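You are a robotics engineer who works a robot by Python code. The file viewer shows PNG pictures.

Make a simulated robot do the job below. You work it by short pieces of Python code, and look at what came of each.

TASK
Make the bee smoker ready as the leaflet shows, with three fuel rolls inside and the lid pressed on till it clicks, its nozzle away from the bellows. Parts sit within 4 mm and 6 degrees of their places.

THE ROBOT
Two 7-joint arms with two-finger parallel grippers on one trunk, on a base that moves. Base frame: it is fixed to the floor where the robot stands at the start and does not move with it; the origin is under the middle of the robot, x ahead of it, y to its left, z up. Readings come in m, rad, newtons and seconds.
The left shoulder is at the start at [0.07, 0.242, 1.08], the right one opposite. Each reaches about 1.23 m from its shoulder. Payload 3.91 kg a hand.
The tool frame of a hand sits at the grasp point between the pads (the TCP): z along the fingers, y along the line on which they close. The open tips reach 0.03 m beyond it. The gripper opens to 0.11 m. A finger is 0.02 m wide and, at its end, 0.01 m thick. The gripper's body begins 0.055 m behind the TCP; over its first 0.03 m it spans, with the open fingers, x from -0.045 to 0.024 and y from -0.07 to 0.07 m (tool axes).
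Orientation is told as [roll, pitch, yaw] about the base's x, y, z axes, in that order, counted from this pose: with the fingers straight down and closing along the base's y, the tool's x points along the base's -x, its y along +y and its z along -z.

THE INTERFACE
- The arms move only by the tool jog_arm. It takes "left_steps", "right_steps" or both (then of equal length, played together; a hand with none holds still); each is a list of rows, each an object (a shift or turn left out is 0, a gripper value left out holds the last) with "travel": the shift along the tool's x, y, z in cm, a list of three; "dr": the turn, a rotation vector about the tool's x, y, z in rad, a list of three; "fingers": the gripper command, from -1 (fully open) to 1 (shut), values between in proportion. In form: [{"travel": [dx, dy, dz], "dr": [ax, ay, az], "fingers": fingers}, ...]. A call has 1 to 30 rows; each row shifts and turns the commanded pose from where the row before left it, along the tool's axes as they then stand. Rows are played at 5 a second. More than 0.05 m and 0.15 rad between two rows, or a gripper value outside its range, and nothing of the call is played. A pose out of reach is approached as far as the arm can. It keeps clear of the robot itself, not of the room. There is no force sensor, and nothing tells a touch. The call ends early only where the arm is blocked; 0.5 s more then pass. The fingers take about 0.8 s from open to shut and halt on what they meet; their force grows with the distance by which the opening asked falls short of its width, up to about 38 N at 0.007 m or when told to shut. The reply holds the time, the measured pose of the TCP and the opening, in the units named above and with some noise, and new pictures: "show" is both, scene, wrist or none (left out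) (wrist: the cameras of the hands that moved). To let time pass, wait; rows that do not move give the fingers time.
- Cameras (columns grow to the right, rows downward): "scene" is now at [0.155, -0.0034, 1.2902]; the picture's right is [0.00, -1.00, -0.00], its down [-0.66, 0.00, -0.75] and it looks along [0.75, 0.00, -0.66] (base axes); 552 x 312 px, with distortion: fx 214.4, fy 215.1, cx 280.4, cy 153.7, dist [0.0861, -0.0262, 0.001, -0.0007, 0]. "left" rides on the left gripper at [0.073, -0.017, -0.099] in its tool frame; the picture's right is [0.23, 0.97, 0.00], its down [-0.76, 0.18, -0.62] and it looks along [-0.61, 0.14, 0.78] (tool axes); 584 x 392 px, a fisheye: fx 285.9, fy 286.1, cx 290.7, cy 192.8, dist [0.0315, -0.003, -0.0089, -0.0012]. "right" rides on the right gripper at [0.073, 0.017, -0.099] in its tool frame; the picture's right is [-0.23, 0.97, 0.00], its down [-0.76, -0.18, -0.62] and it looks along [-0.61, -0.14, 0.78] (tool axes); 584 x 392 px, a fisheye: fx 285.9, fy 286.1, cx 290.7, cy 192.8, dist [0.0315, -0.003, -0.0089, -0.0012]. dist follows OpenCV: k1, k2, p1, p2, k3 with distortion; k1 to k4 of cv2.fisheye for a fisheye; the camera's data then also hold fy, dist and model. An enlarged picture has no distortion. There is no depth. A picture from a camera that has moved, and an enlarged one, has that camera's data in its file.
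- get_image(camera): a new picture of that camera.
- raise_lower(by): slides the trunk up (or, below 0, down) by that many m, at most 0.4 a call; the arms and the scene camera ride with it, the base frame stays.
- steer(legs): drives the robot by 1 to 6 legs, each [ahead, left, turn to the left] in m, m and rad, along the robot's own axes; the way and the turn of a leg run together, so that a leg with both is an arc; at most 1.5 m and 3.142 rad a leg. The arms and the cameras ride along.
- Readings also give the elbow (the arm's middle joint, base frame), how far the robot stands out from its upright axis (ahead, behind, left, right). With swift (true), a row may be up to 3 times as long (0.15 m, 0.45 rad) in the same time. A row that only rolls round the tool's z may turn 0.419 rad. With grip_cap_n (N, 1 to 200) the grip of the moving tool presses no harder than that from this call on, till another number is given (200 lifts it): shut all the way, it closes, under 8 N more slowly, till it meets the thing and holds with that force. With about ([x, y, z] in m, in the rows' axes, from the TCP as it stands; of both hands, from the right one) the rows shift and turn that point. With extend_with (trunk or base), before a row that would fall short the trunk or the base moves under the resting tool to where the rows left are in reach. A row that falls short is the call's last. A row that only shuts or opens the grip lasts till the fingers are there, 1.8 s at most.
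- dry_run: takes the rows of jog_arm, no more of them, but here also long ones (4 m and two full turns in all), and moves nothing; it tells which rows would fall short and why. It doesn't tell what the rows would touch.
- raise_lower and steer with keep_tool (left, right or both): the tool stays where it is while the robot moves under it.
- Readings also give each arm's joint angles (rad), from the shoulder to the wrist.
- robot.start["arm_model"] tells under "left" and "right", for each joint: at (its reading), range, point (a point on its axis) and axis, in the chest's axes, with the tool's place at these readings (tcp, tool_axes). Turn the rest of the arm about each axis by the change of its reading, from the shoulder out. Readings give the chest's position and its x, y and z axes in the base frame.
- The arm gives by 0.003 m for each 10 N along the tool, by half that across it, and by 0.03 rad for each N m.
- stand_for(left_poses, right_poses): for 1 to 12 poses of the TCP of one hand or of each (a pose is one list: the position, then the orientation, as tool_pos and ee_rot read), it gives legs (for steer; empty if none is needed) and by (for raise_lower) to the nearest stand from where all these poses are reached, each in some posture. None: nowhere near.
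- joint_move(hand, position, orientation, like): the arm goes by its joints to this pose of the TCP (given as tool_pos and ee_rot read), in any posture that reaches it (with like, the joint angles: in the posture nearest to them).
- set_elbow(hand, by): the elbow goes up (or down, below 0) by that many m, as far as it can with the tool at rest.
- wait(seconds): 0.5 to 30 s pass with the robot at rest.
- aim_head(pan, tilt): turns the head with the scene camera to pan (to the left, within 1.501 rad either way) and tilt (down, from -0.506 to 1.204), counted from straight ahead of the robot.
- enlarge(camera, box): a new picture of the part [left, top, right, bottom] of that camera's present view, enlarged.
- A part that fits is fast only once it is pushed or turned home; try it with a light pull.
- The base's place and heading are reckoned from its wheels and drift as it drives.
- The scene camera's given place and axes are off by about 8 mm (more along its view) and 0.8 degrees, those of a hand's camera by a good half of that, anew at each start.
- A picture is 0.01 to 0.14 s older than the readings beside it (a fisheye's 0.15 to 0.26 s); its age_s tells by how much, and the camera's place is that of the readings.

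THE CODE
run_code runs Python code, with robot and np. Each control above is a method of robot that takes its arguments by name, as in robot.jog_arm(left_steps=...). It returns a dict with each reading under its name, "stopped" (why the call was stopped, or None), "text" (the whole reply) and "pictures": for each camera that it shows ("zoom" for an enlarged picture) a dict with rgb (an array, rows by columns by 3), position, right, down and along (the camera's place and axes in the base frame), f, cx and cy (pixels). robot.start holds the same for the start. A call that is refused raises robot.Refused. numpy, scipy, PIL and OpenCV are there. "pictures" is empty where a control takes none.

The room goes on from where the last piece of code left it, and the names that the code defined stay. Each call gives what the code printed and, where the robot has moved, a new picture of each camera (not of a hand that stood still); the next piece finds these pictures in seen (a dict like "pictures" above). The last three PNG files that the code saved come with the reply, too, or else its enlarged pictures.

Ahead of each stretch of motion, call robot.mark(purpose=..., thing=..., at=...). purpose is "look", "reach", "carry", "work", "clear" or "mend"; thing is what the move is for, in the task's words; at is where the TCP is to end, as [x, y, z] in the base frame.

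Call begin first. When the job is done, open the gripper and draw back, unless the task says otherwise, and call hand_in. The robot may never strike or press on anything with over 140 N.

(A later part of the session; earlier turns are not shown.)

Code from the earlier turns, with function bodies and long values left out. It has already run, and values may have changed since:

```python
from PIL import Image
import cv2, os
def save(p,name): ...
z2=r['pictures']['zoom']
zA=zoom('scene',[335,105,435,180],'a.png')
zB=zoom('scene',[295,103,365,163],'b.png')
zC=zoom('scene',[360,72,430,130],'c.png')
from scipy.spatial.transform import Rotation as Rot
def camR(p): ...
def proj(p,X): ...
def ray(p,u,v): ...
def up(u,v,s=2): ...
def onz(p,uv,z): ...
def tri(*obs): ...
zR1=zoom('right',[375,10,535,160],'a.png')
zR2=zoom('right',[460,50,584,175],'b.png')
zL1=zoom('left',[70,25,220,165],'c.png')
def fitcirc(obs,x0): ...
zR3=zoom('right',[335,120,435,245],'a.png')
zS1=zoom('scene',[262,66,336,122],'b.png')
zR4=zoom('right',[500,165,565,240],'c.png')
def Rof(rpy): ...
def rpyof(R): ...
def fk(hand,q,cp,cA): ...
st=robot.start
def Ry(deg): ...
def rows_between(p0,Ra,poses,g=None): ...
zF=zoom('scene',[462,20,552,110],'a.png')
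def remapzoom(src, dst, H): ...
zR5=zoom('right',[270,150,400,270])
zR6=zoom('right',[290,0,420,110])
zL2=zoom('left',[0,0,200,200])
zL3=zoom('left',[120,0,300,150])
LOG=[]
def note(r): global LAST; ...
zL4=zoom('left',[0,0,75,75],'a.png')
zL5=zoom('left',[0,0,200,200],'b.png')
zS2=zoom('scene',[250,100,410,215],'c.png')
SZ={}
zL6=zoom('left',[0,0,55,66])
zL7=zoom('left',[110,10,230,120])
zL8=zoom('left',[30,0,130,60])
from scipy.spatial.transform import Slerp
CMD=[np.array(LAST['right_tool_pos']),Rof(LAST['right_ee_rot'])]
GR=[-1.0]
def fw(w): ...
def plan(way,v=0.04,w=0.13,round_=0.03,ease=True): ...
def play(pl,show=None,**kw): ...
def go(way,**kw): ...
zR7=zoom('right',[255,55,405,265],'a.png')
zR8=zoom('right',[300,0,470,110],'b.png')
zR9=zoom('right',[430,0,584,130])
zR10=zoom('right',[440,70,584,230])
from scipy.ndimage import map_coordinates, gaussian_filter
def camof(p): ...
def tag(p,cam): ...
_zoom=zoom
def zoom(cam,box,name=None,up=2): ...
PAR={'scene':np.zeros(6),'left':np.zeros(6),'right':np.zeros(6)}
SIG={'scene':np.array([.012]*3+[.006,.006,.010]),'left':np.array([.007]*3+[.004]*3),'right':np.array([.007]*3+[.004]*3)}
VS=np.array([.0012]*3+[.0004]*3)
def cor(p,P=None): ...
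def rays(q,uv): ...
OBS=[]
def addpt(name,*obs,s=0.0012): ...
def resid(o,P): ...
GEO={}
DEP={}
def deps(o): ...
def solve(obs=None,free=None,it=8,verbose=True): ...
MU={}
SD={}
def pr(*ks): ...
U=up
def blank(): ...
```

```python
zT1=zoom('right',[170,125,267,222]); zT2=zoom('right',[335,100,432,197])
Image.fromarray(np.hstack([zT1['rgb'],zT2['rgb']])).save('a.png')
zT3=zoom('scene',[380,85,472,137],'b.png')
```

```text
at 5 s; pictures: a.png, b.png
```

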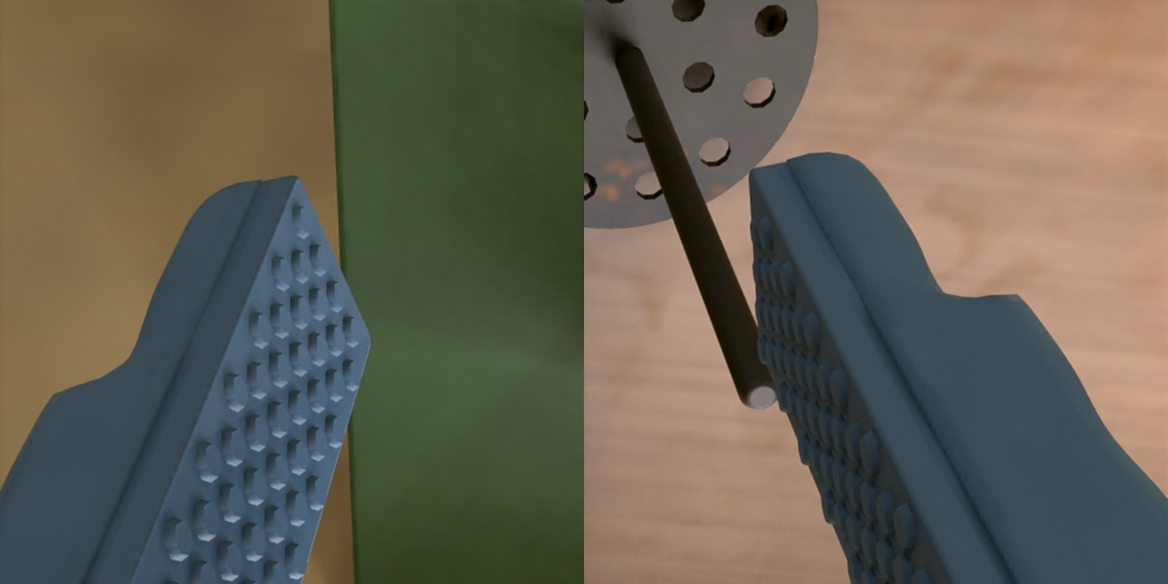

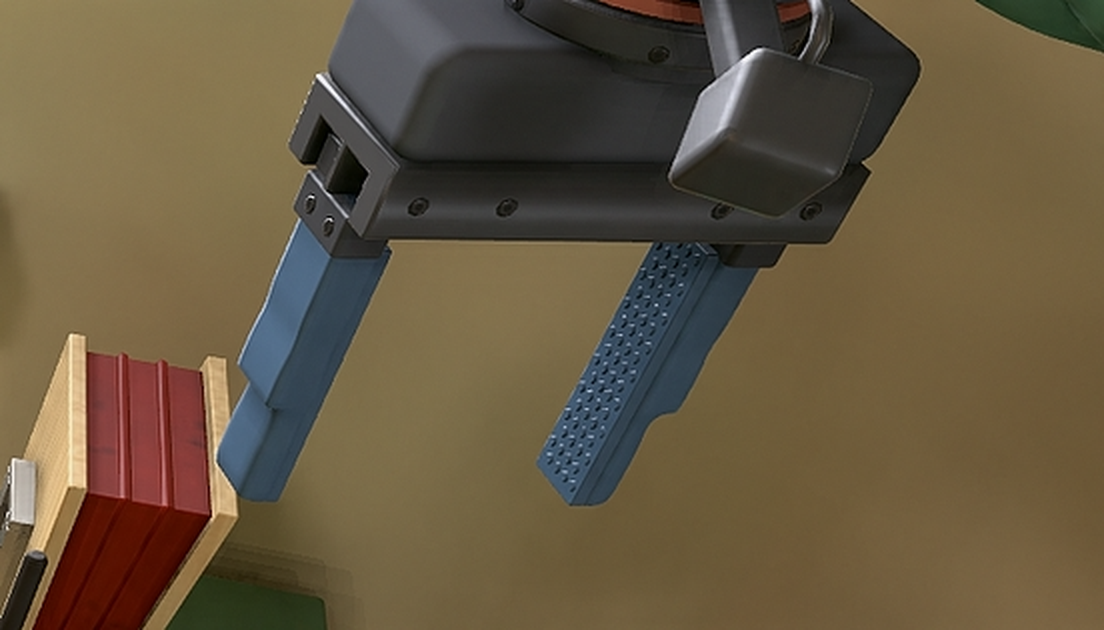

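```python
for rd,p in ((st,zR1),(LAST,zT1)):
    R=Rof(rd['right_ee_rot']); print(R.T@(p['position']-np.array(rd['right_tool_pos'])), (camR(p)@R).round(4).tolist())
for rd,p in ((st,zL1),(LOG[0],zL4)):
    R=Rof(rd['left_ee_rot']); print(R.T@(p['position']-np.array(rd['left_tool_pos'])), (camR(p)@R).round(4).tolist())
def tf(rd): return np.array(rd['right_tool_pos']),Rof(rd['right_ee_rot'])
for rd,p,uv,sx,sy in [(LAST,zT1,(296,176),1,-1),(LAST,zT1,(371,342),-1,-1),(LAST,zT2,(750-584,169),1,1),(st,zR3,U(685,300),-1,1),(st,zR1,U(105,900),1,1),(st,zR1,U(103,1035),-1,1),(st,zF,U(833,478),-1,-1),(st,zF,U(881,506),1,-1),(st,zF,U(530,501),1,1),(LAST,zT3,U(537,464),-1,-1),(LAST,zT3,U(571,506),1,-1),(LAST,zT3,U(278,501),1,1)]:
    t,R=tf(rd); X=t+R@np.array([sx*0.01,sy*rd['right_gripper_width']/2,0.03]); q=cor(p); d=ray(q,*uv); v=X-q['position']; e=d*(v@d)-v
    print(p['cam'],sx,sy,(R.T@e*1e3).round(1))
blank()
```

```text
[ 0.0739  0.0164 -0.0972] [[-0.2272, 0.9738, -0.0024], [-0.7616, -0.1792, -0.6228], [-0.607, -0.1397, 0.7823]]
[ 0.0742  0.0176 -0.0977] [[-0.2283, 0.9735, -0.0007], [-0.7606, -0.1789, -0.624], [-0.6077, -0.1418, 0.7814]]
[ 0.0746 -0.019  -0.0985] [[0.2267, 0.9739, 0.0013], [-0.7617, 0.1781, -0.623], [-0.607, 0.1402, 0.7822]]
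[ 0.0746 -0.0164 -0.0983] [[0.2246, 0.9744, 0.0001], [-0.7623, 0.1759, -0.6229], [-0.6071, 0.1398, 0.7823]]
right 1 -1 [ 1.9 -1.5  0.3]
right -1 -1 [ 1.6 -1.5  0.4]
right 1 1 [1.9 2.8 0.5]
right -1 1 [2.  3.1 0.3]
right 1 1 [2.2 2.9 0.2]
right -1 1 [2.1 3.2 0.4]
scene -1 -1 [ 2.  -3.7 -4.3]
scene 1 -1 [ 1.9 -3.5 -4.4]
scene 1 1 [ 0.3 -2.5 -4.2]
scene -1 -1 [ 1.1 -4.5 -3.3]
scene 1 -1 [ 0.8 -4.2 -3.6]
scene 1 1 [-0.5 -2.8 -3.2]
at 5 s; pictures: a.png
```

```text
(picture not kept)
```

```python
MT=np.array([0.0741,0.017,-0.0977]); MR=Rot.from_matrix(np.array([[-0.2277,0.9737,-0.0015],[-0.7611,-0.179,-0.6234],[-0.6073,-0.1408,0.7819]]).T).as_matrix()
def toolof(p):
    C=Rot.from_matrix(camR(p).T).as_matrix(); R=C@MR.T; return p['position']-R@MT,R
PAR['fing']=np.array([0.01,0.002,0.03]); MU['fing']=PAR['fing'].copy(); SIG['fing']=np.array([.0003,.003,.0007])
PAR['right_fixed']=np.zeros(6); SIG['right_fixed']=np.ones(6)*1e-5
NF=[0]
def addfing(p,uv,sx,sy,w,T):
    n='f%d'%NF[0]; NF[0]+=1
    GEO[n]=lambda P,_p:T[0]+T[1]@np.array([sx*P['fing'][0],sy*(w/2+P['fing'][1]),P['fing'][2]]); DEP[n]=['fing']
    if p['cam']=='right': p=dict(p,view='right_fixed')
    OBS.append(('gpt',n,p,np.array([uv],float),0.0015))
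for rd,p,uv,sx,sy in [(LAST,zT1,(296,176),1,-1),(LAST,zT1,(371,342),-1,-1),(LAST,zT2,(750-584,169),1,1),(st,zR3,U(685,300),-1,1),(st,zR1,U(105,900),1,1),(st,zF,U(833,478),-1,-1),(st,zF,U(881,506),1,-1),(st,zF,U(530,501),1,1),(LAST,zT3,U(537,464),-1,-1),(LAST,zT3,U(571,506),1,-1),(LAST,zT3,U(278,501),1,1)]:
    addfing(p,uv,sx,sy,rd['right_gripper_width'],toolof(zR1 if rd is st else zT1))
Z=np.array([0,0,1.])
def defcirc(name,key,iz,ir):
    GEO[name]=lambda P,p:(np.array([P[key][0],P[key][1],P[key][iz]]),P[key][ir],Z); DEP[name]=[key]
PAR['can']=np.array([.677,-.321,.947,.0495,.0462]); defcirc('canO','can',2,3); defcirc('canI','can',2,4)
PAR['cage']=np.array([.748,-.161,.906,.061,.0527]); defcirc('cageO','cage',2,3); defcirc('cageI','cage',2,4)
PAR['grate']=np.array([.8074,-.3648,.8185,.0435]); defcirc('grateO','grate',2,3)
def samp(img,uv): return np.stack([map_coordinates(img[...,c],[uv[...,1],uv[...,0]],order=1,mode='nearest') for c in range(3)],-1)
def findedge(p,A,B,k,pol,thr=6):
    """A: 3D pts on the edge, B: pts just 'outside'. pol +1: brighter outside, -1 darker outside, 0 any"""
    q=cor(p); ok=((A-q['position'])@q['along']>0.02); a=proj(q,A); b=proj(q,B); h,w=p['rgb'].shape[:2]
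    t=np.gradient(a,axis=0); t/=np.linalg.norm(t,axis=1)[:,None]; n=np.c_[-t[:,1],t[:,0]]; n*=np.sign(((b-a)*n).sum(1))[:,None]
    ok&=(a[:,0]>k+2)&(a[:,0]<w-k-3)&(a[:,1]>k+2)&(a[:,1]<h-k-3)
    img=gaussian_filter(p['rgb'].astype(float),(0.7,0.7,0)); s=np.arange(-k-1,k+1.01,0.25); out=[]
    for i in np.where(ok)[0]:
        pr_=np.mean([samp(img,a[i]+s[:,None]*n[i]+j*t[i]) for j in(-1,0,1)],0); g=np.gradient(pr_,s,axis=0)
        g=np.linalg.norm(g,axis=1)/1.73 if pol==0 else pol*g.mean(1)
        g=gaussian_filter(g,1.5); j=np.argmax(g)
        if g[j]>thr and 3<j<len(s)-4:
            dj=0.5*(g[j-1]-g[j+1])/(g[j-1]-2*g[j]+g[j+1]); out.append(a[i]+(s[j]+dj*.25)*n[i])
    return np.array(out)
def circpts(c,r,n,a0=0,a1=360,N=72):
    e1=np.array([1.,0,0]); e1-=n*(e1@n); e1/=np.linalg.norm(e1); e2=np.cross(n,e1); a=np.radians(np.linspace(a0,a1,N,endpoint=False))
    return c+r*(np.cos(a)[:,None]*e1+np.sin(a)[:,None]*e2)
def addcirc(name,p,k,pol,a0=0,a1=360,L=None,s=0.001,thr=6):
    L=OBS if L is None else L
    L[:]=[o for o in L if not(o[1]==name and o[2] is p)]
    c,r,n=GEO[name](PAR,p); uv=findedge(p,circpts(c,r,n,a0,a1),circpts(c,r+.001,n,a0,a1),k,pol,thr)
    if len(uv)>4: L.append(('circ',name,p,uv,s))
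def draw(p,L=None,extra=(),s=1):
    im=cv2.resize(p['rgb'],None,fx=s,fy=s,interpolation=cv2.INTER_CUBIC); q=cor(p); I=lambda uv:tuple(np.round(((np.array(uv)+.5)*s-.5)*16).astype(int).clip(-1e6,1e6).astype(int))
    for o in (OBS if L is None else L):
        if o[2] is p:
            e=np.abs(resid(o,PAR))
            for i,uv in enumerate(o[3]): cv2.circle(im,I(uv),20,(0,255,0) if e[min(i,len(e)-1)]<2 else (255,0,255),-1,cv2.LINE_AA,4)
    for X in extra:
        uv=proj(q,X)
        if len(uv)==1: cv2.circle(im,I(uv[0]),32,(255,0,0),1,cv2.LINE_AA,4)
        for a,b in zip(uv[:-1],uv[1:]): cv2.line(im,I(a),I(b),(0,255,255),1,cv2.LINE_AA,4)
    return im
def mont(ims,name='a.png',cols=3):
    h=max(i.shape[0] for i in ims); w=max(i.shape[1] for i in ims); rows=-(-len(ims)//cols); M=np.zeros((rows*h,min(cols,len(ims))*w,3),np.uint8)
    for j,i in enumerate(ims): M[j//cols*h:j//cols*h+i.shape[0],j%cols*w:j%cols*w+i.shape[1]]=i
    Image.fromarray(M).save(name)
OBS[:]=[o for o in OBS if not(o[1]=='cNL' and o[2] is zL5)]
solve()
for k in (12,5,3):
    for p in (zR1,zR8,zR9,zA,SZ['can']): addcirc('canO',p,k,-1); addcirc('canI',p,k,1)
    for p in (zB,SZ['cage']): addcirc('cageO',p,k,-1); addcirc('cageI',p,k,1)
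    if k<10:
        for p in (zL5,zR9,zR2): addcirc('cageO',p,k,0); addcirc('cageI',p,k,0)
        for p in (zR7,zL4,zR3): addcirc('grateO',p,k,0)
    solve(verbose=k==3,it=4)
pr('scene','left','right','fing','can','cage','grate','rodtop','roll1','roll2','roll3','knob')
mont([draw(p) for p in (zR1,zR8,zR9,SZ['can'],SZ['cage'],zL5)])
```

```text
big pt roll2 left_0.8251_0.1045_1.2574_0.1424 2.5
 big pt roll2 left_0.8251_0.1045_1.2574_0.1424 2.7
 big circ cageI left_0.8257_0.1060_1.4064_0.1428 2.1
scene [-0.0185 -0.0056 -0.0139  0.0014  0.0011  0.0006] +- [2.3 2.8 2.  2.2 1.8 2.3]
left [-0.0043  0.0064  0.0013 -0.0016  0.0034  0.0099] +- [3.1 2.9 2.6 1.9 2.  1.9]
right [-0.004   0.0054 -0.0069 -0.0014 -0.      0.0012] +- [2.1 2.2 1.7 0.3 0.5 1.1]
fing [0.0098 0.0009 0.0298] +- [0.1 0.3 0.7]
can [ 0.6822 -0.3197  0.9405  0.0498  0.0467] +- [0.6 0.5 1.1 0.2 0.1]
cage [ 0.7506 -0.1639  0.9007  0.0597  0.0504] +- [0.9 0.9 1.2 0.2 0.2]
grate [ 0.8124 -0.3653  0.8125  0.0446] +- [0.9 0.6 1.5 0.2]
rodtop [ 0.8124 -0.3655  0.9599] +- [1.  0.6 1.3]
roll1 [0.7633 0.0239 0.9095] +- [1.2 1.5 1.5]
roll2 [ 0.8164 -0.0543  0.9091] +- [1.1 1.3 1.4]
roll3 [ 1.071  -0.1488  0.9088] +- [2.  1.6 1.9]
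knob [ 0.9814 -0.0609  0.8811] +- [1.6 1.5 1.7]
at 5 s; pictures: a.png
```

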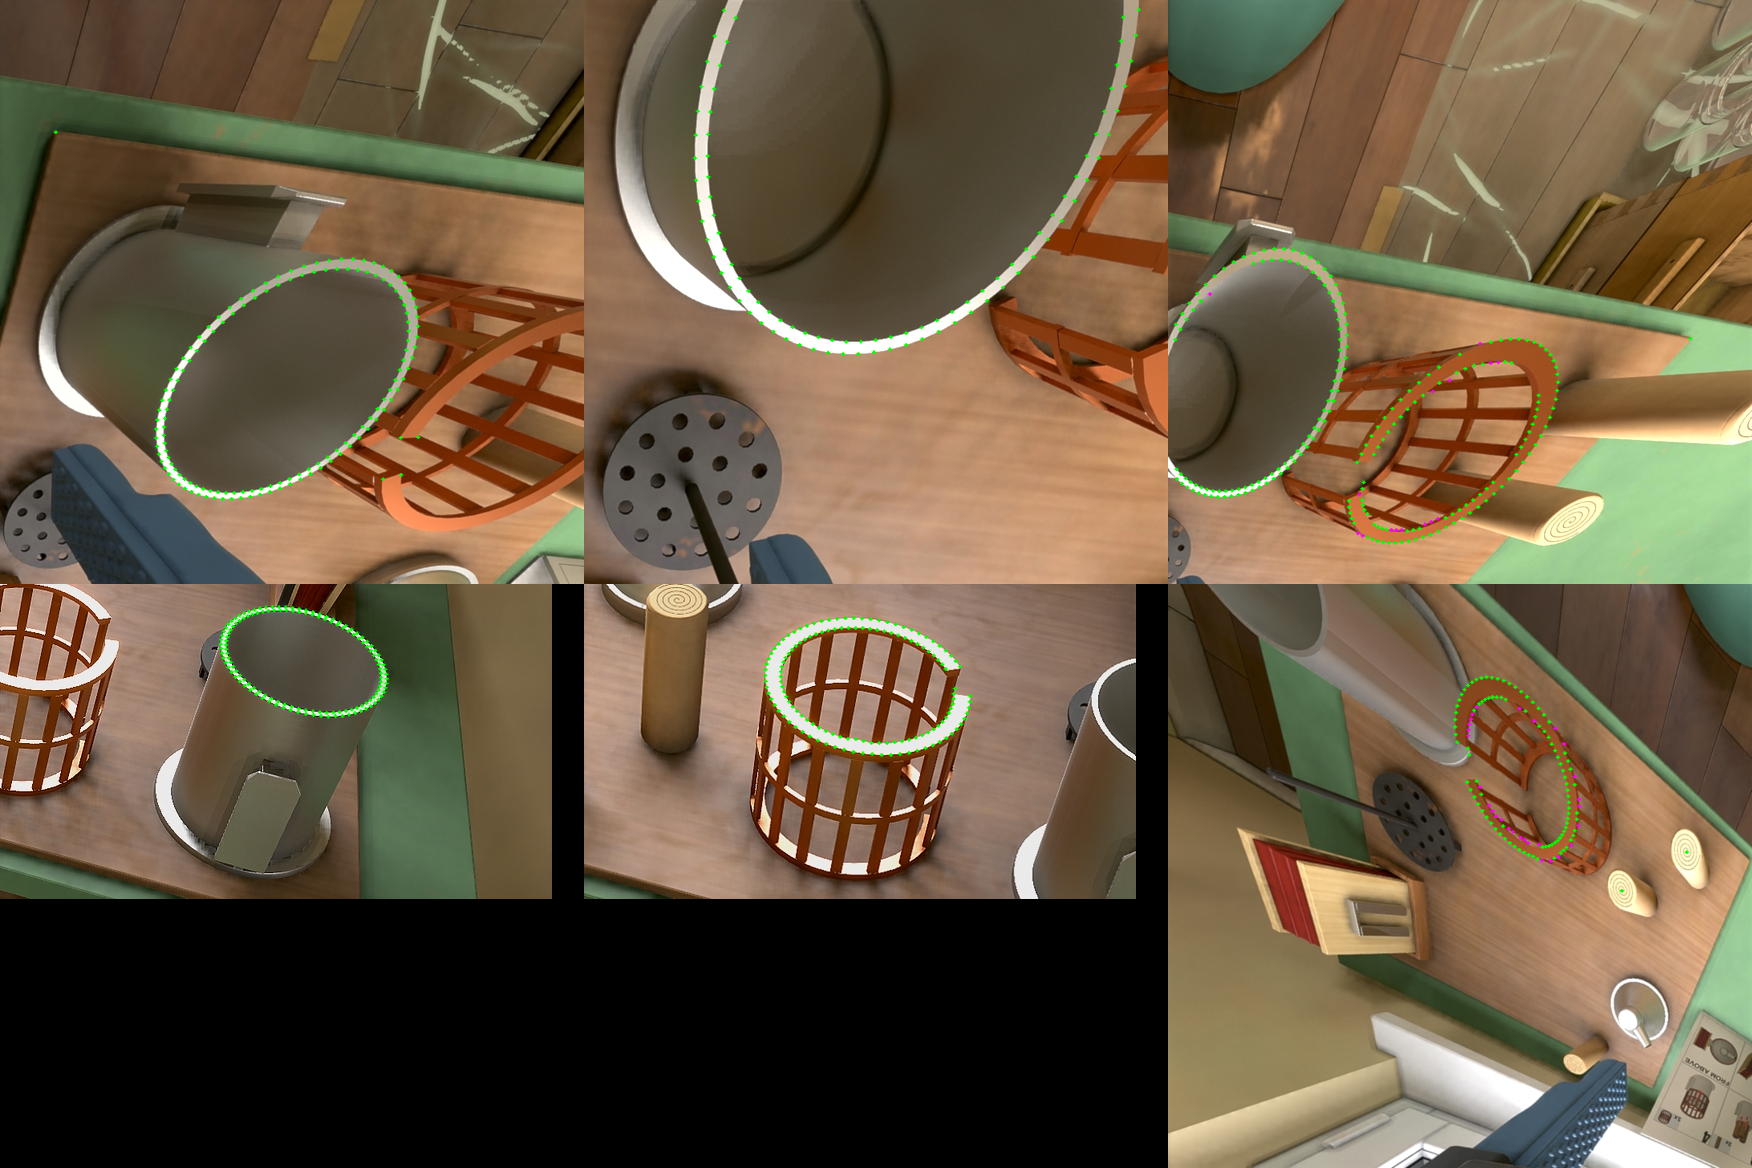

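```python
CMD[0],CMD[1]=toolof(zT1); CMD[1]=Ry(0); print(CMD[0])
robot.mark(purpose='reach',thing='grate',at=[0.8124,-0.3655,0.962])
r=go([([0.8124,-0.3655,1.015],Ry(0),0.04),([0.8124,-0.3655,0.962],Ry(0),0.035)],v=0.035,round_=0.02)
zR11=zoom('right',[200,0,420,250],'a.png',up=1); zS3=zoom('scene',[340,100,420,170],'b.png'); print(toolof(zR11)[0],np.degrees(rpyof(toolof(zR11)[1])))
```

```text
[ 0.7439 -0.4166  1.065 ]
t 7.0 stopped None | R [0.8108, -0.3666, 0.9589] [-0.06  0.    0.  ] w 0.0351 q [1.134, 0.925, -1.096, 1.702, -1.82, 1.71, -2.447] elb [0.3967, -0.6561, 1.0947]
 rows 6 err mm [-1.6 -1.1 -3.1] deg [-0.06  0.    0.  ]
[ 0.8113 -0.3682  0.9603] [-0.0504  0.1843  0.05  ]
at 7 s; pictures: scene, right, a.png, b.png
```

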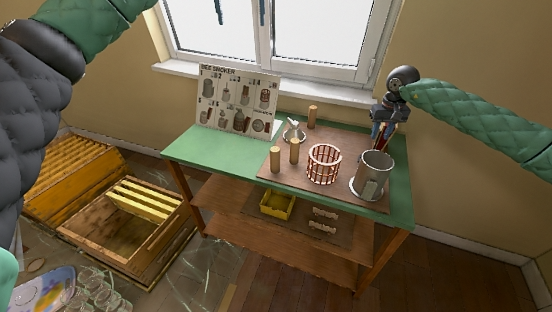

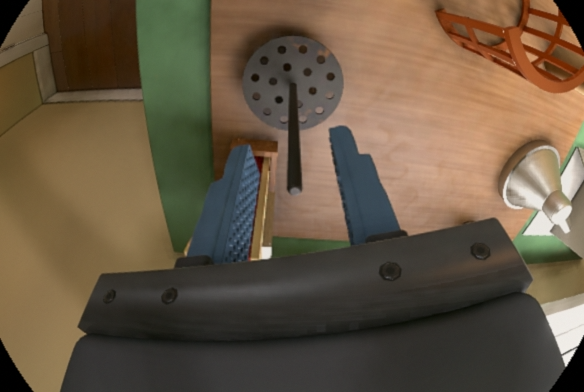

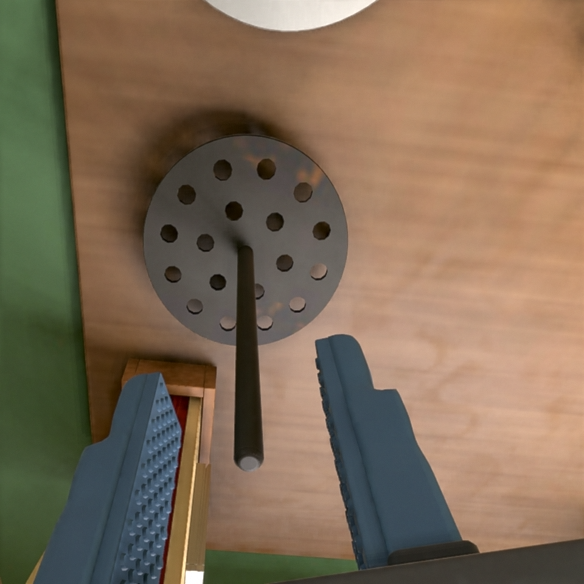

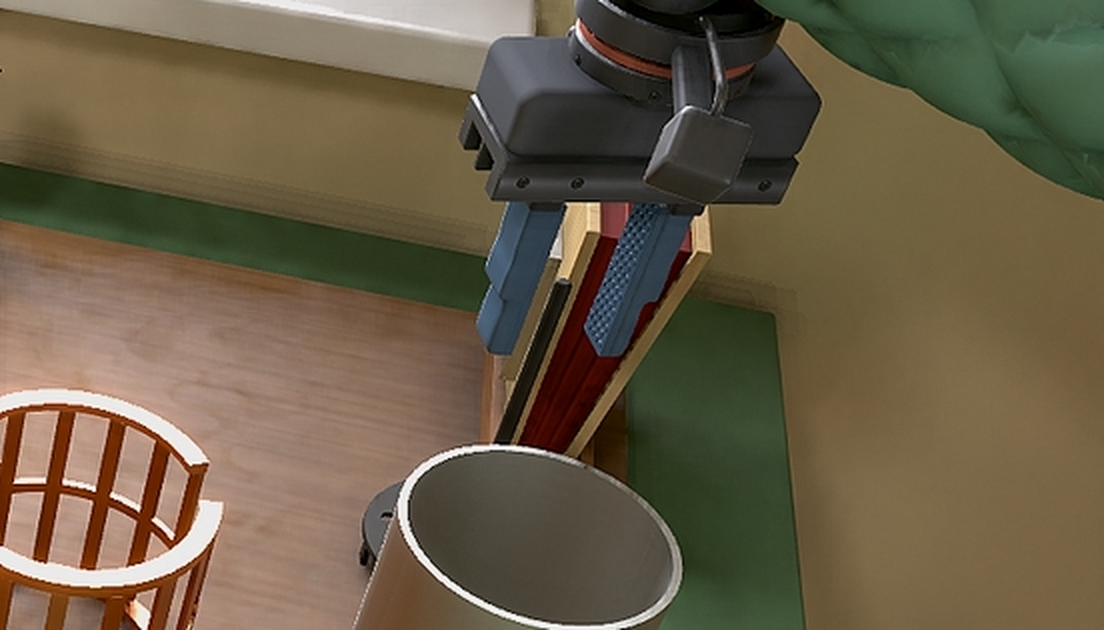

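```python
addpt('rodtop',(zR11,(249,463)),(zS3,U(562,283)))
addpt('h3',(zR11,(187,194))); addpt('h5',(zR11,(322,231))); addpt('h4',(zR11,(173,274)))
T=toolof(zR11); w=LAST['right_gripper_width']
for p,uv,sx,sy in [(zR11,(161,373),1,-1),(zR11,(182,433),-1,-1),(zR11,(315,340),1,1),(zS3,U(584,326),-1,-1),(zS3,U(601,356),1,-1),(zS3,U(514,353),1,1)]: addfing(p,uv,sx,sy,w,T)
addcirc('grateO',zR11,4,0); addcirc('canO',zS3,3,-1); addcirc('canI',zS3,3,1)
solve(it=4); pr('scene','right','fing','can','grate','rodtop',zR11['view'])
def truetool(p):
    T=toolof(p); a=PAR.get(p['view'],np.zeros(6)); C=Rot.from_matrix(camR(p).T).as_matrix(); D=C@cv2.Rodrigues(a[:3])[0]@C.T
    return p['position']+C@a[3:]+D@(T[0]-p['position']), D@T[1]
t,R=truetool(zR11); print(t,R.T@(PAR['rodtop']-t),R.T@(PAR['grate'][:3]-t))
```

```text
big pt roll2 left_0.8251_0.1045_1.2574_0.1424 2.6
 big circ cageI left_0.8257_0.1060_1.4064_0.1428 2.1
 big gpt f11 right_fixed 3.2
 big gpt f12 right_fixed 3.4
 big gpt f13 right_fixed 5.0
scene [-0.0183 -0.0024 -0.0123 -0.      0.0005  0.0025] +- [2.1 2.5 1.9 2.1 1.8 1.8]
right [-0.0051  0.0016 -0.0051 -0.0008 -0.0002  0.0003] +- [1.9 1.9 1.6 0.3 0.5 1. ]
fing [0.0099 0.0013 0.0298] +- [0.1 0.3 0.7]
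can [ 0.6824 -0.3201  0.9408  0.0498  0.0466] +- [0.5 0.4 1.  0.1 0.1]
grate [ 0.8125 -0.3665  0.8127  0.0445] +- [0.7 0.4 1.2 0.1]
rodtop [ 0.8126 -0.3665  0.9605] +- [0.8 0.4 1.1]
right_0.7375_-0.3512_1.0582_-0.1410 [ 0.      0.0011  0.0002  0.0007 -0.0003 -0.0002] +- [1.  1.1 1.1 0.3 0.3 0.4]
[ 0.8111 -0.3674  0.9602] [-0.0015  0.0009 -0.0003] [-0.0018  0.0009  0.1475]
at 7 s; pictures: none, as the robot has not moved
```

```python
def grip(w,**kw):
    f=fw(w); r=note(robot.jog_arm(right_steps=[{'fingers':f}],**kw)); GR[0]=f; return r
CMD[0]=np.array([0.8112,-0.3672,0.9598])
robot.mark(purpose='reach',thing='grate',at=list(CMD[0]))
grip(0)
robot.mark(purpose='carry',thing='grate',at=[0.681,-0.320,0.968])
r=go([([0.8112,-0.3672,1.13],Ry(0)),([0.681,-0.320,1.13],Ry(0)),([0.681,-0.320,1.12],Ry(0))],round_=0.02)
zR12=zoom('right',[190,0,400,200],'a.png'); zS4=zoom('scene',[335,125,425,205],'b.png'); print(toolof(zR12)[0],np.degrees(rpyof(toolof(zR12)[1])))
```

```text
t 7.6 stopped None | R [0.811, -0.3667, 0.9587] [0.06 0.06 0.  ] w 0.0064 q [1.134, 0.925, -1.096, 1.702, -1.82, 1.71, -2.447] elb [0.3967, -0.6561, 1.0947]
t 10.1 stopped None | R [0.6807, -0.3187, 1.1211] [-0.06 -0.11  0.  ] w 0.0 q [1.417, 1.058, -1.208, 2.042, -1.545, 1.805, -2.168] elb [0.3662, -0.6952, 1.2015]
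 rows 10 err mm [-0.3  1.3  1.1] deg [-0.06 -0.11 -0.  ]
[ 0.6809 -0.3194  1.1225] [-0.0461  0.028  -0.0091]
at 10 s; pictures: scene, right, a.png, b.png
```

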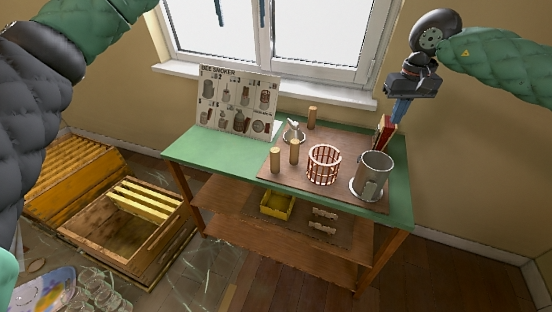

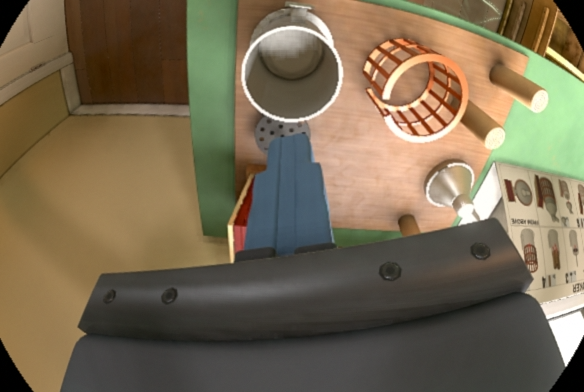

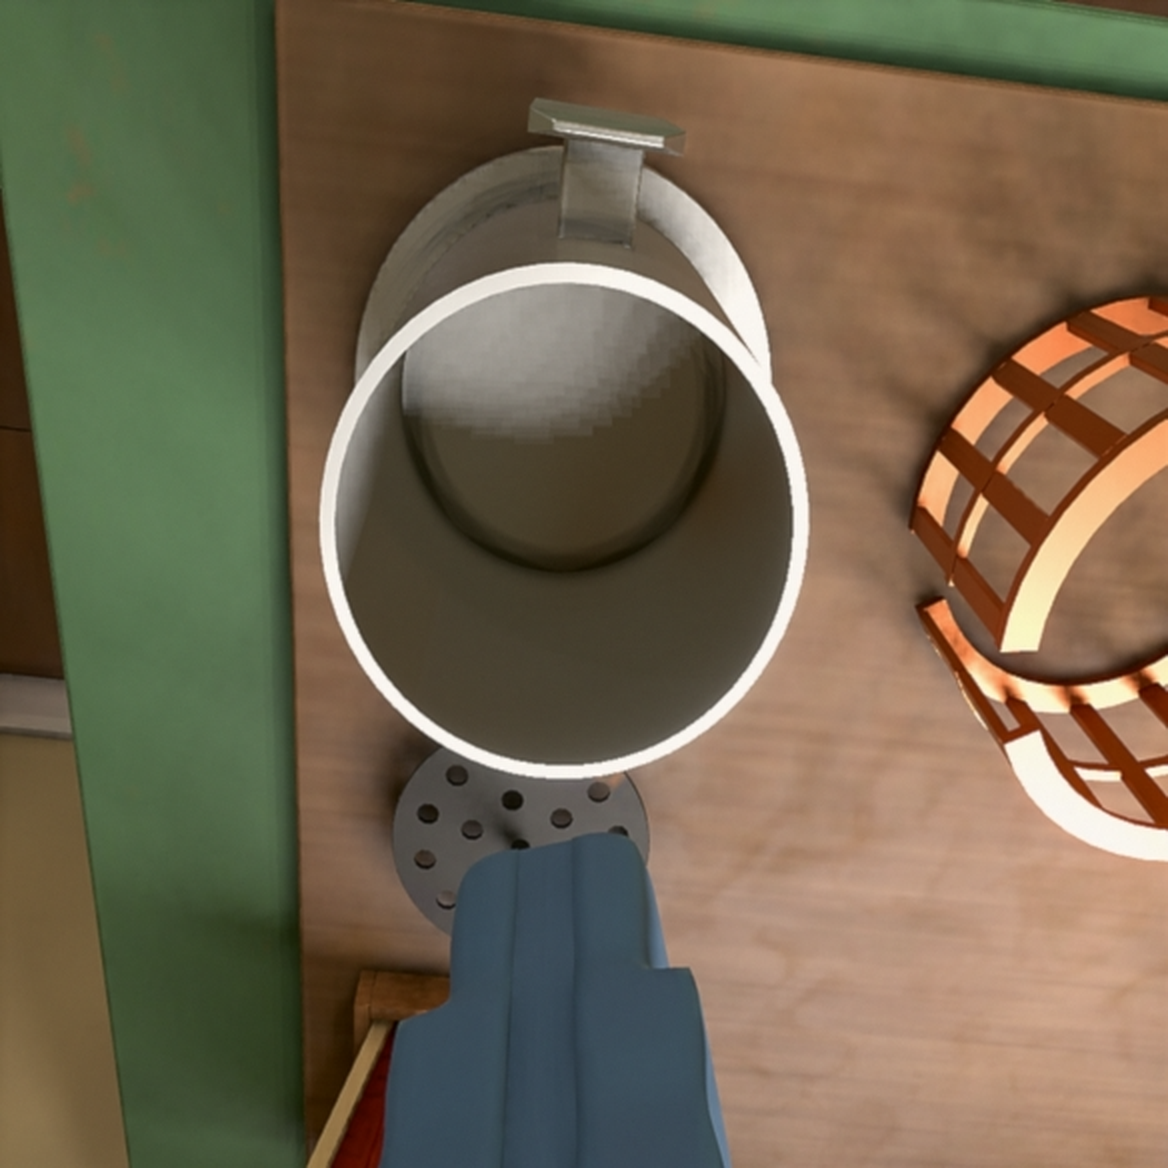

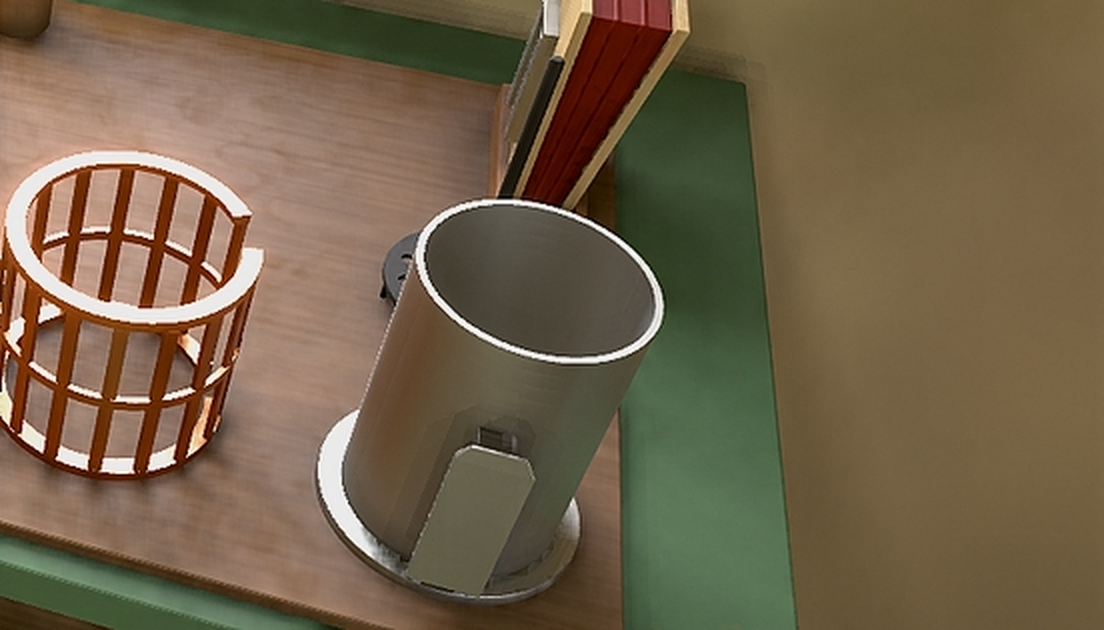

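```python
zL9=zoom('left',[0,0,55,66])
zS5=zoom('scene',[340,100,420,170])
print(zL9['position'],zL6['position'])
mont([zL6['rgb'],zL9['rgb'],cv2.absdiff(zL6['rgb'],zL9['rgb']),zS3['rgb'],zS5['rgb'],draw(zR12,extra=[[PAR[k]] for k in('h3','h4','h5','h1')])])
for l in LOG[-3:]: print(l)
```

```text
[0.8262 0.106  1.4063] [0.8257 0.106  1.4064]
{'stopped': None, 'time_s': 7.0, 'left_tool_pos': [0.8999, 0.1229, 1.3082], 'left_ee_rot': [0.003, 0.003, 0.001], 'left_gripper_width': 0.1099, 'left_joint angles': [1.665, 0.449, -1.164, 1.316, 1.532, -2.019, 0.874], 'left_elbow': [0.5676, 0.4477, 1.2908], 'right_tool_pos': [0.8108, -0.3666, 0.9589], 'right_ee_rot': [-0.001, 0.0, 0.0], 'right_gripper_width': 0.0351, 'right_joint angles': [1.134, 0.925, -1.096, 1.702, -1.82, 1.71, -2.447], 'right_elbow': [0.3967, -0.6561, 1.0947], "right joints allow a turn about the tool's z of": [5.585, -0.524], 'trunk travel left (down, up)': [-0.675, 0.265], 'robot x, y, heading': [0.0013, -0.0039, 0.003], 'stands out': [0.967, 0.27, 0.542, 0.753], 'chest position': [0.0126, -0.0027, 1.2279], 'chest axes': [[0.9999, 0.0, -0.011], [0.0, 1.0, 0.0019], [0.011, -0.0019, 0.9999]], 'head pan, tilt': [0.002, 0.709]}
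{'stopped': None, 'time_s': 7.6, 'left_tool_pos': [0.9, 0.123, 1.3082], 'left_ee_rot': [0.003, 0.003, 0.001], 'left_gripper_width': 0.1099, 'left_joint angles': [1.665, 0.45, -1.164, 1.316, 1.532, -2.019, 0.874], 'left_elbow': [0.5676, 0.4477, 1.2908], 'right_tool_pos': [0.811, -0.3667, 0.9587], 'right_ee_rot': [0.001, 0.001, 0.0], 'right_gripper_width': 0.0064, 'right_joint angles': [1.134, 0.925, -1.096, 1.702, -1.82, 1.71, -2.447], 'right_elbow': [0.3967, -0.6561, 1.0947], "right joints allow a turn about the tool's z of": [5.585, -0.524], 'trunk travel left (down, up)': [-0.675, 0.265], 'robot x, y, heading': [0.0013, -0.0039, 0.003], 'stands out': [0.967, 0.27, 0.543, 0.753], 'chest position': [0.0127, -0.0026, 1.2279], 'chest axes': [[0.9999, 0.0, -0.011], [0.0, 1.0, 0.0019], [0.011, -0.0019, 0.9999]], 'head pan, tilt': [0.002, 0.709]}
{'stopped': None, 'time_s': 10.1, 'left_tool_pos': [0.9005, 0.1228, 1.3078], 'left_ee_rot': [0.003, 0.003, 0.001], 'left_gripper_width': 0.1099, 'left_joint angles': [1.66, 0.45, -1.166, 1.318, 1.531, -2.016, 0.873], 'left_elbow': [0.5683, 0.4471, 1.2931], 'right_tool_pos': [0.6807, -0.3187, 1.1211], 'right_ee_rot': [-0.001, -0.002, 0.0], 'right_gripper_width': 0.0, 'right_joint angles': [1.417, 1.058, -1.208, 2.042, -1.545, 1.805, -2.168], 'right_elbow': [0.3662, -0.6952, 1.2015], "right joints allow a turn about the tool's z of": [5.061, -0.698], 'trunk travel left (down, up)': [-0.675, 0.265], 'robot x, y, heading': [0.0013, -0.0039, 0.003], 'stands out': [0.967, 0.27, 0.543, 0.79], 'chest position': [0.0128, -0.0025, 1.2321], 'chest axes': [[0.9999, 0.0, -0.0106], [0.0001, 1.0, 0.002], [0.0106, -0.002, 0.9999]], 'head pan, tilt': [0.002, 0.709]}
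at 10 s; pictures: a.png
```

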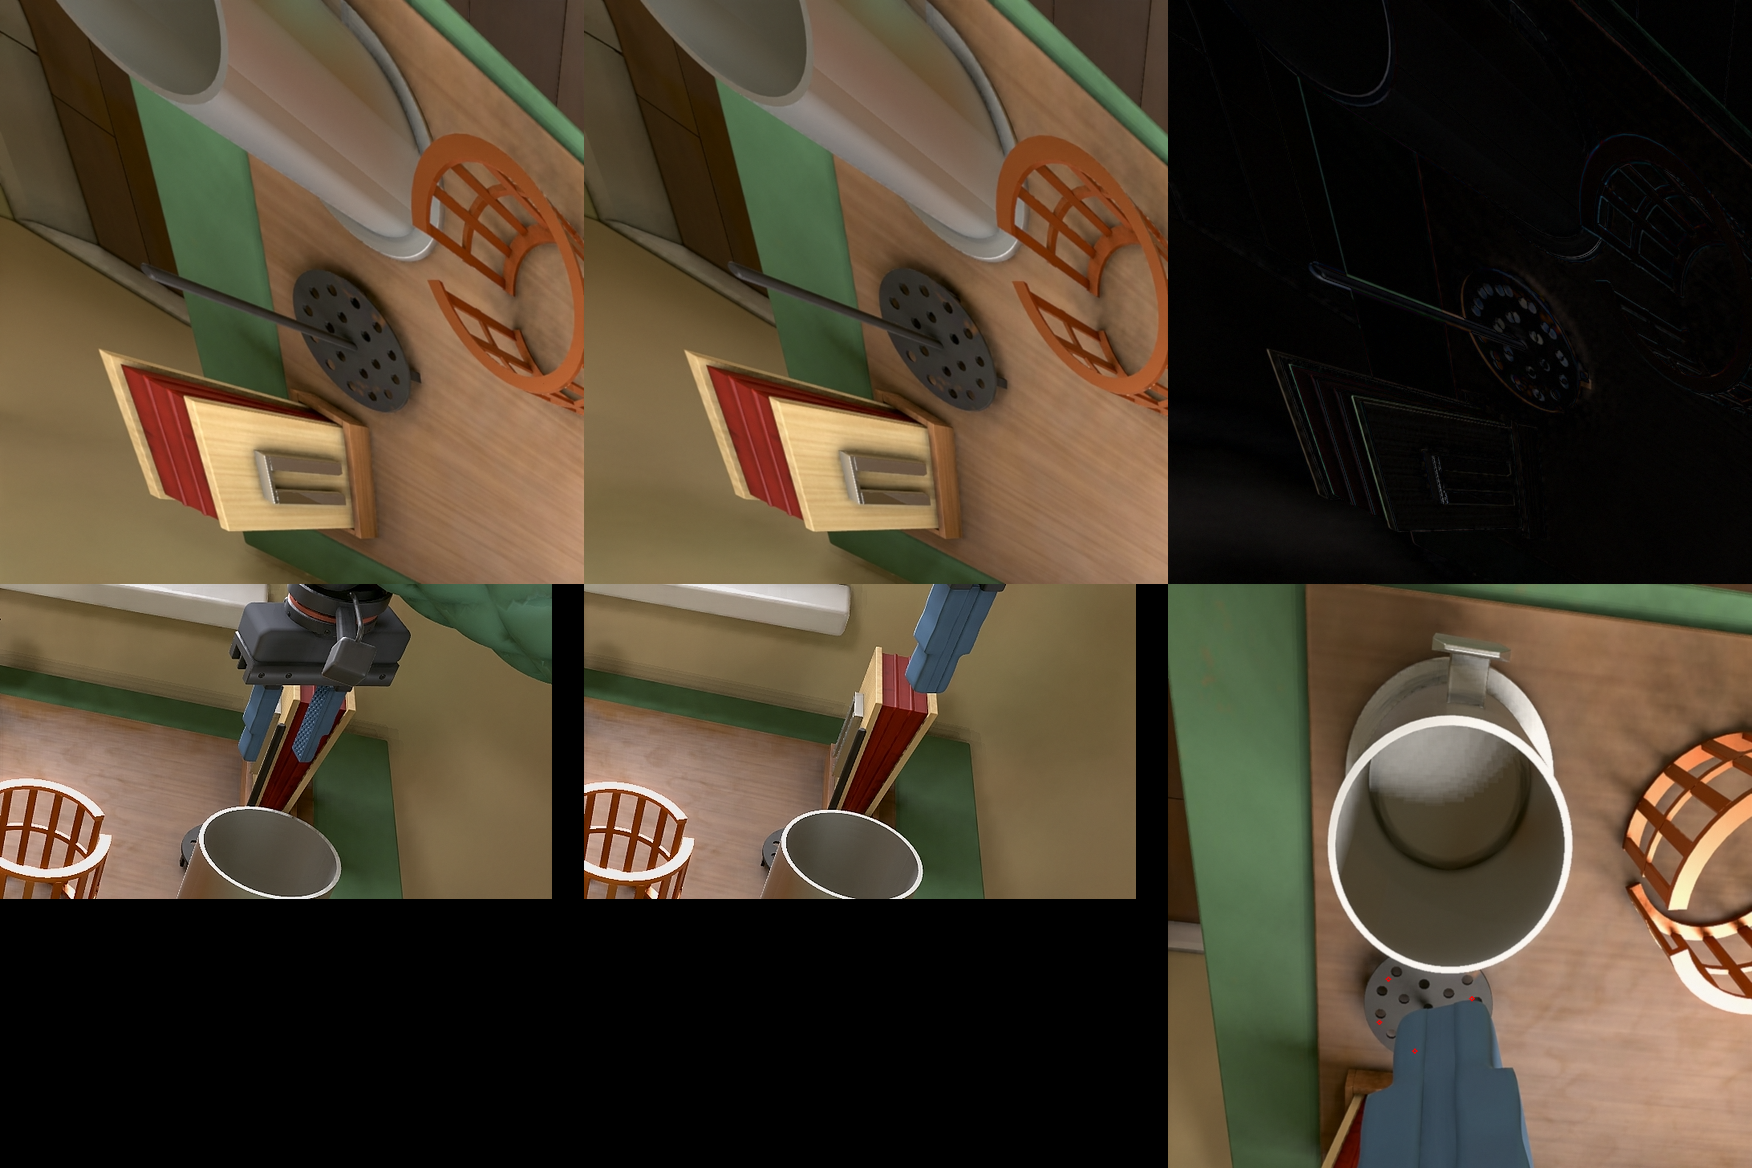

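```python
zR13=zoom('right',[250,0,335,50]); zR14=zoom('right',[355,30,480,150]); zR15=zoom('right',[415,55,555,235]); zR16=zoom('right',[245,110,342,207])
mont([cv2.resize(p['rgb'],None,fx=1.5,fy=1.5,interpolation=cv2.INTER_CUBIC) for p in (zR13,zR14,zR15,zR16)],cols=2)
print([p['f'] for p in (zR13,zR14,zR15,zR16)])
```

```text
[1671.6, 902.7, 588.8, 1663.1]
at 10 s; pictures: a.png
```

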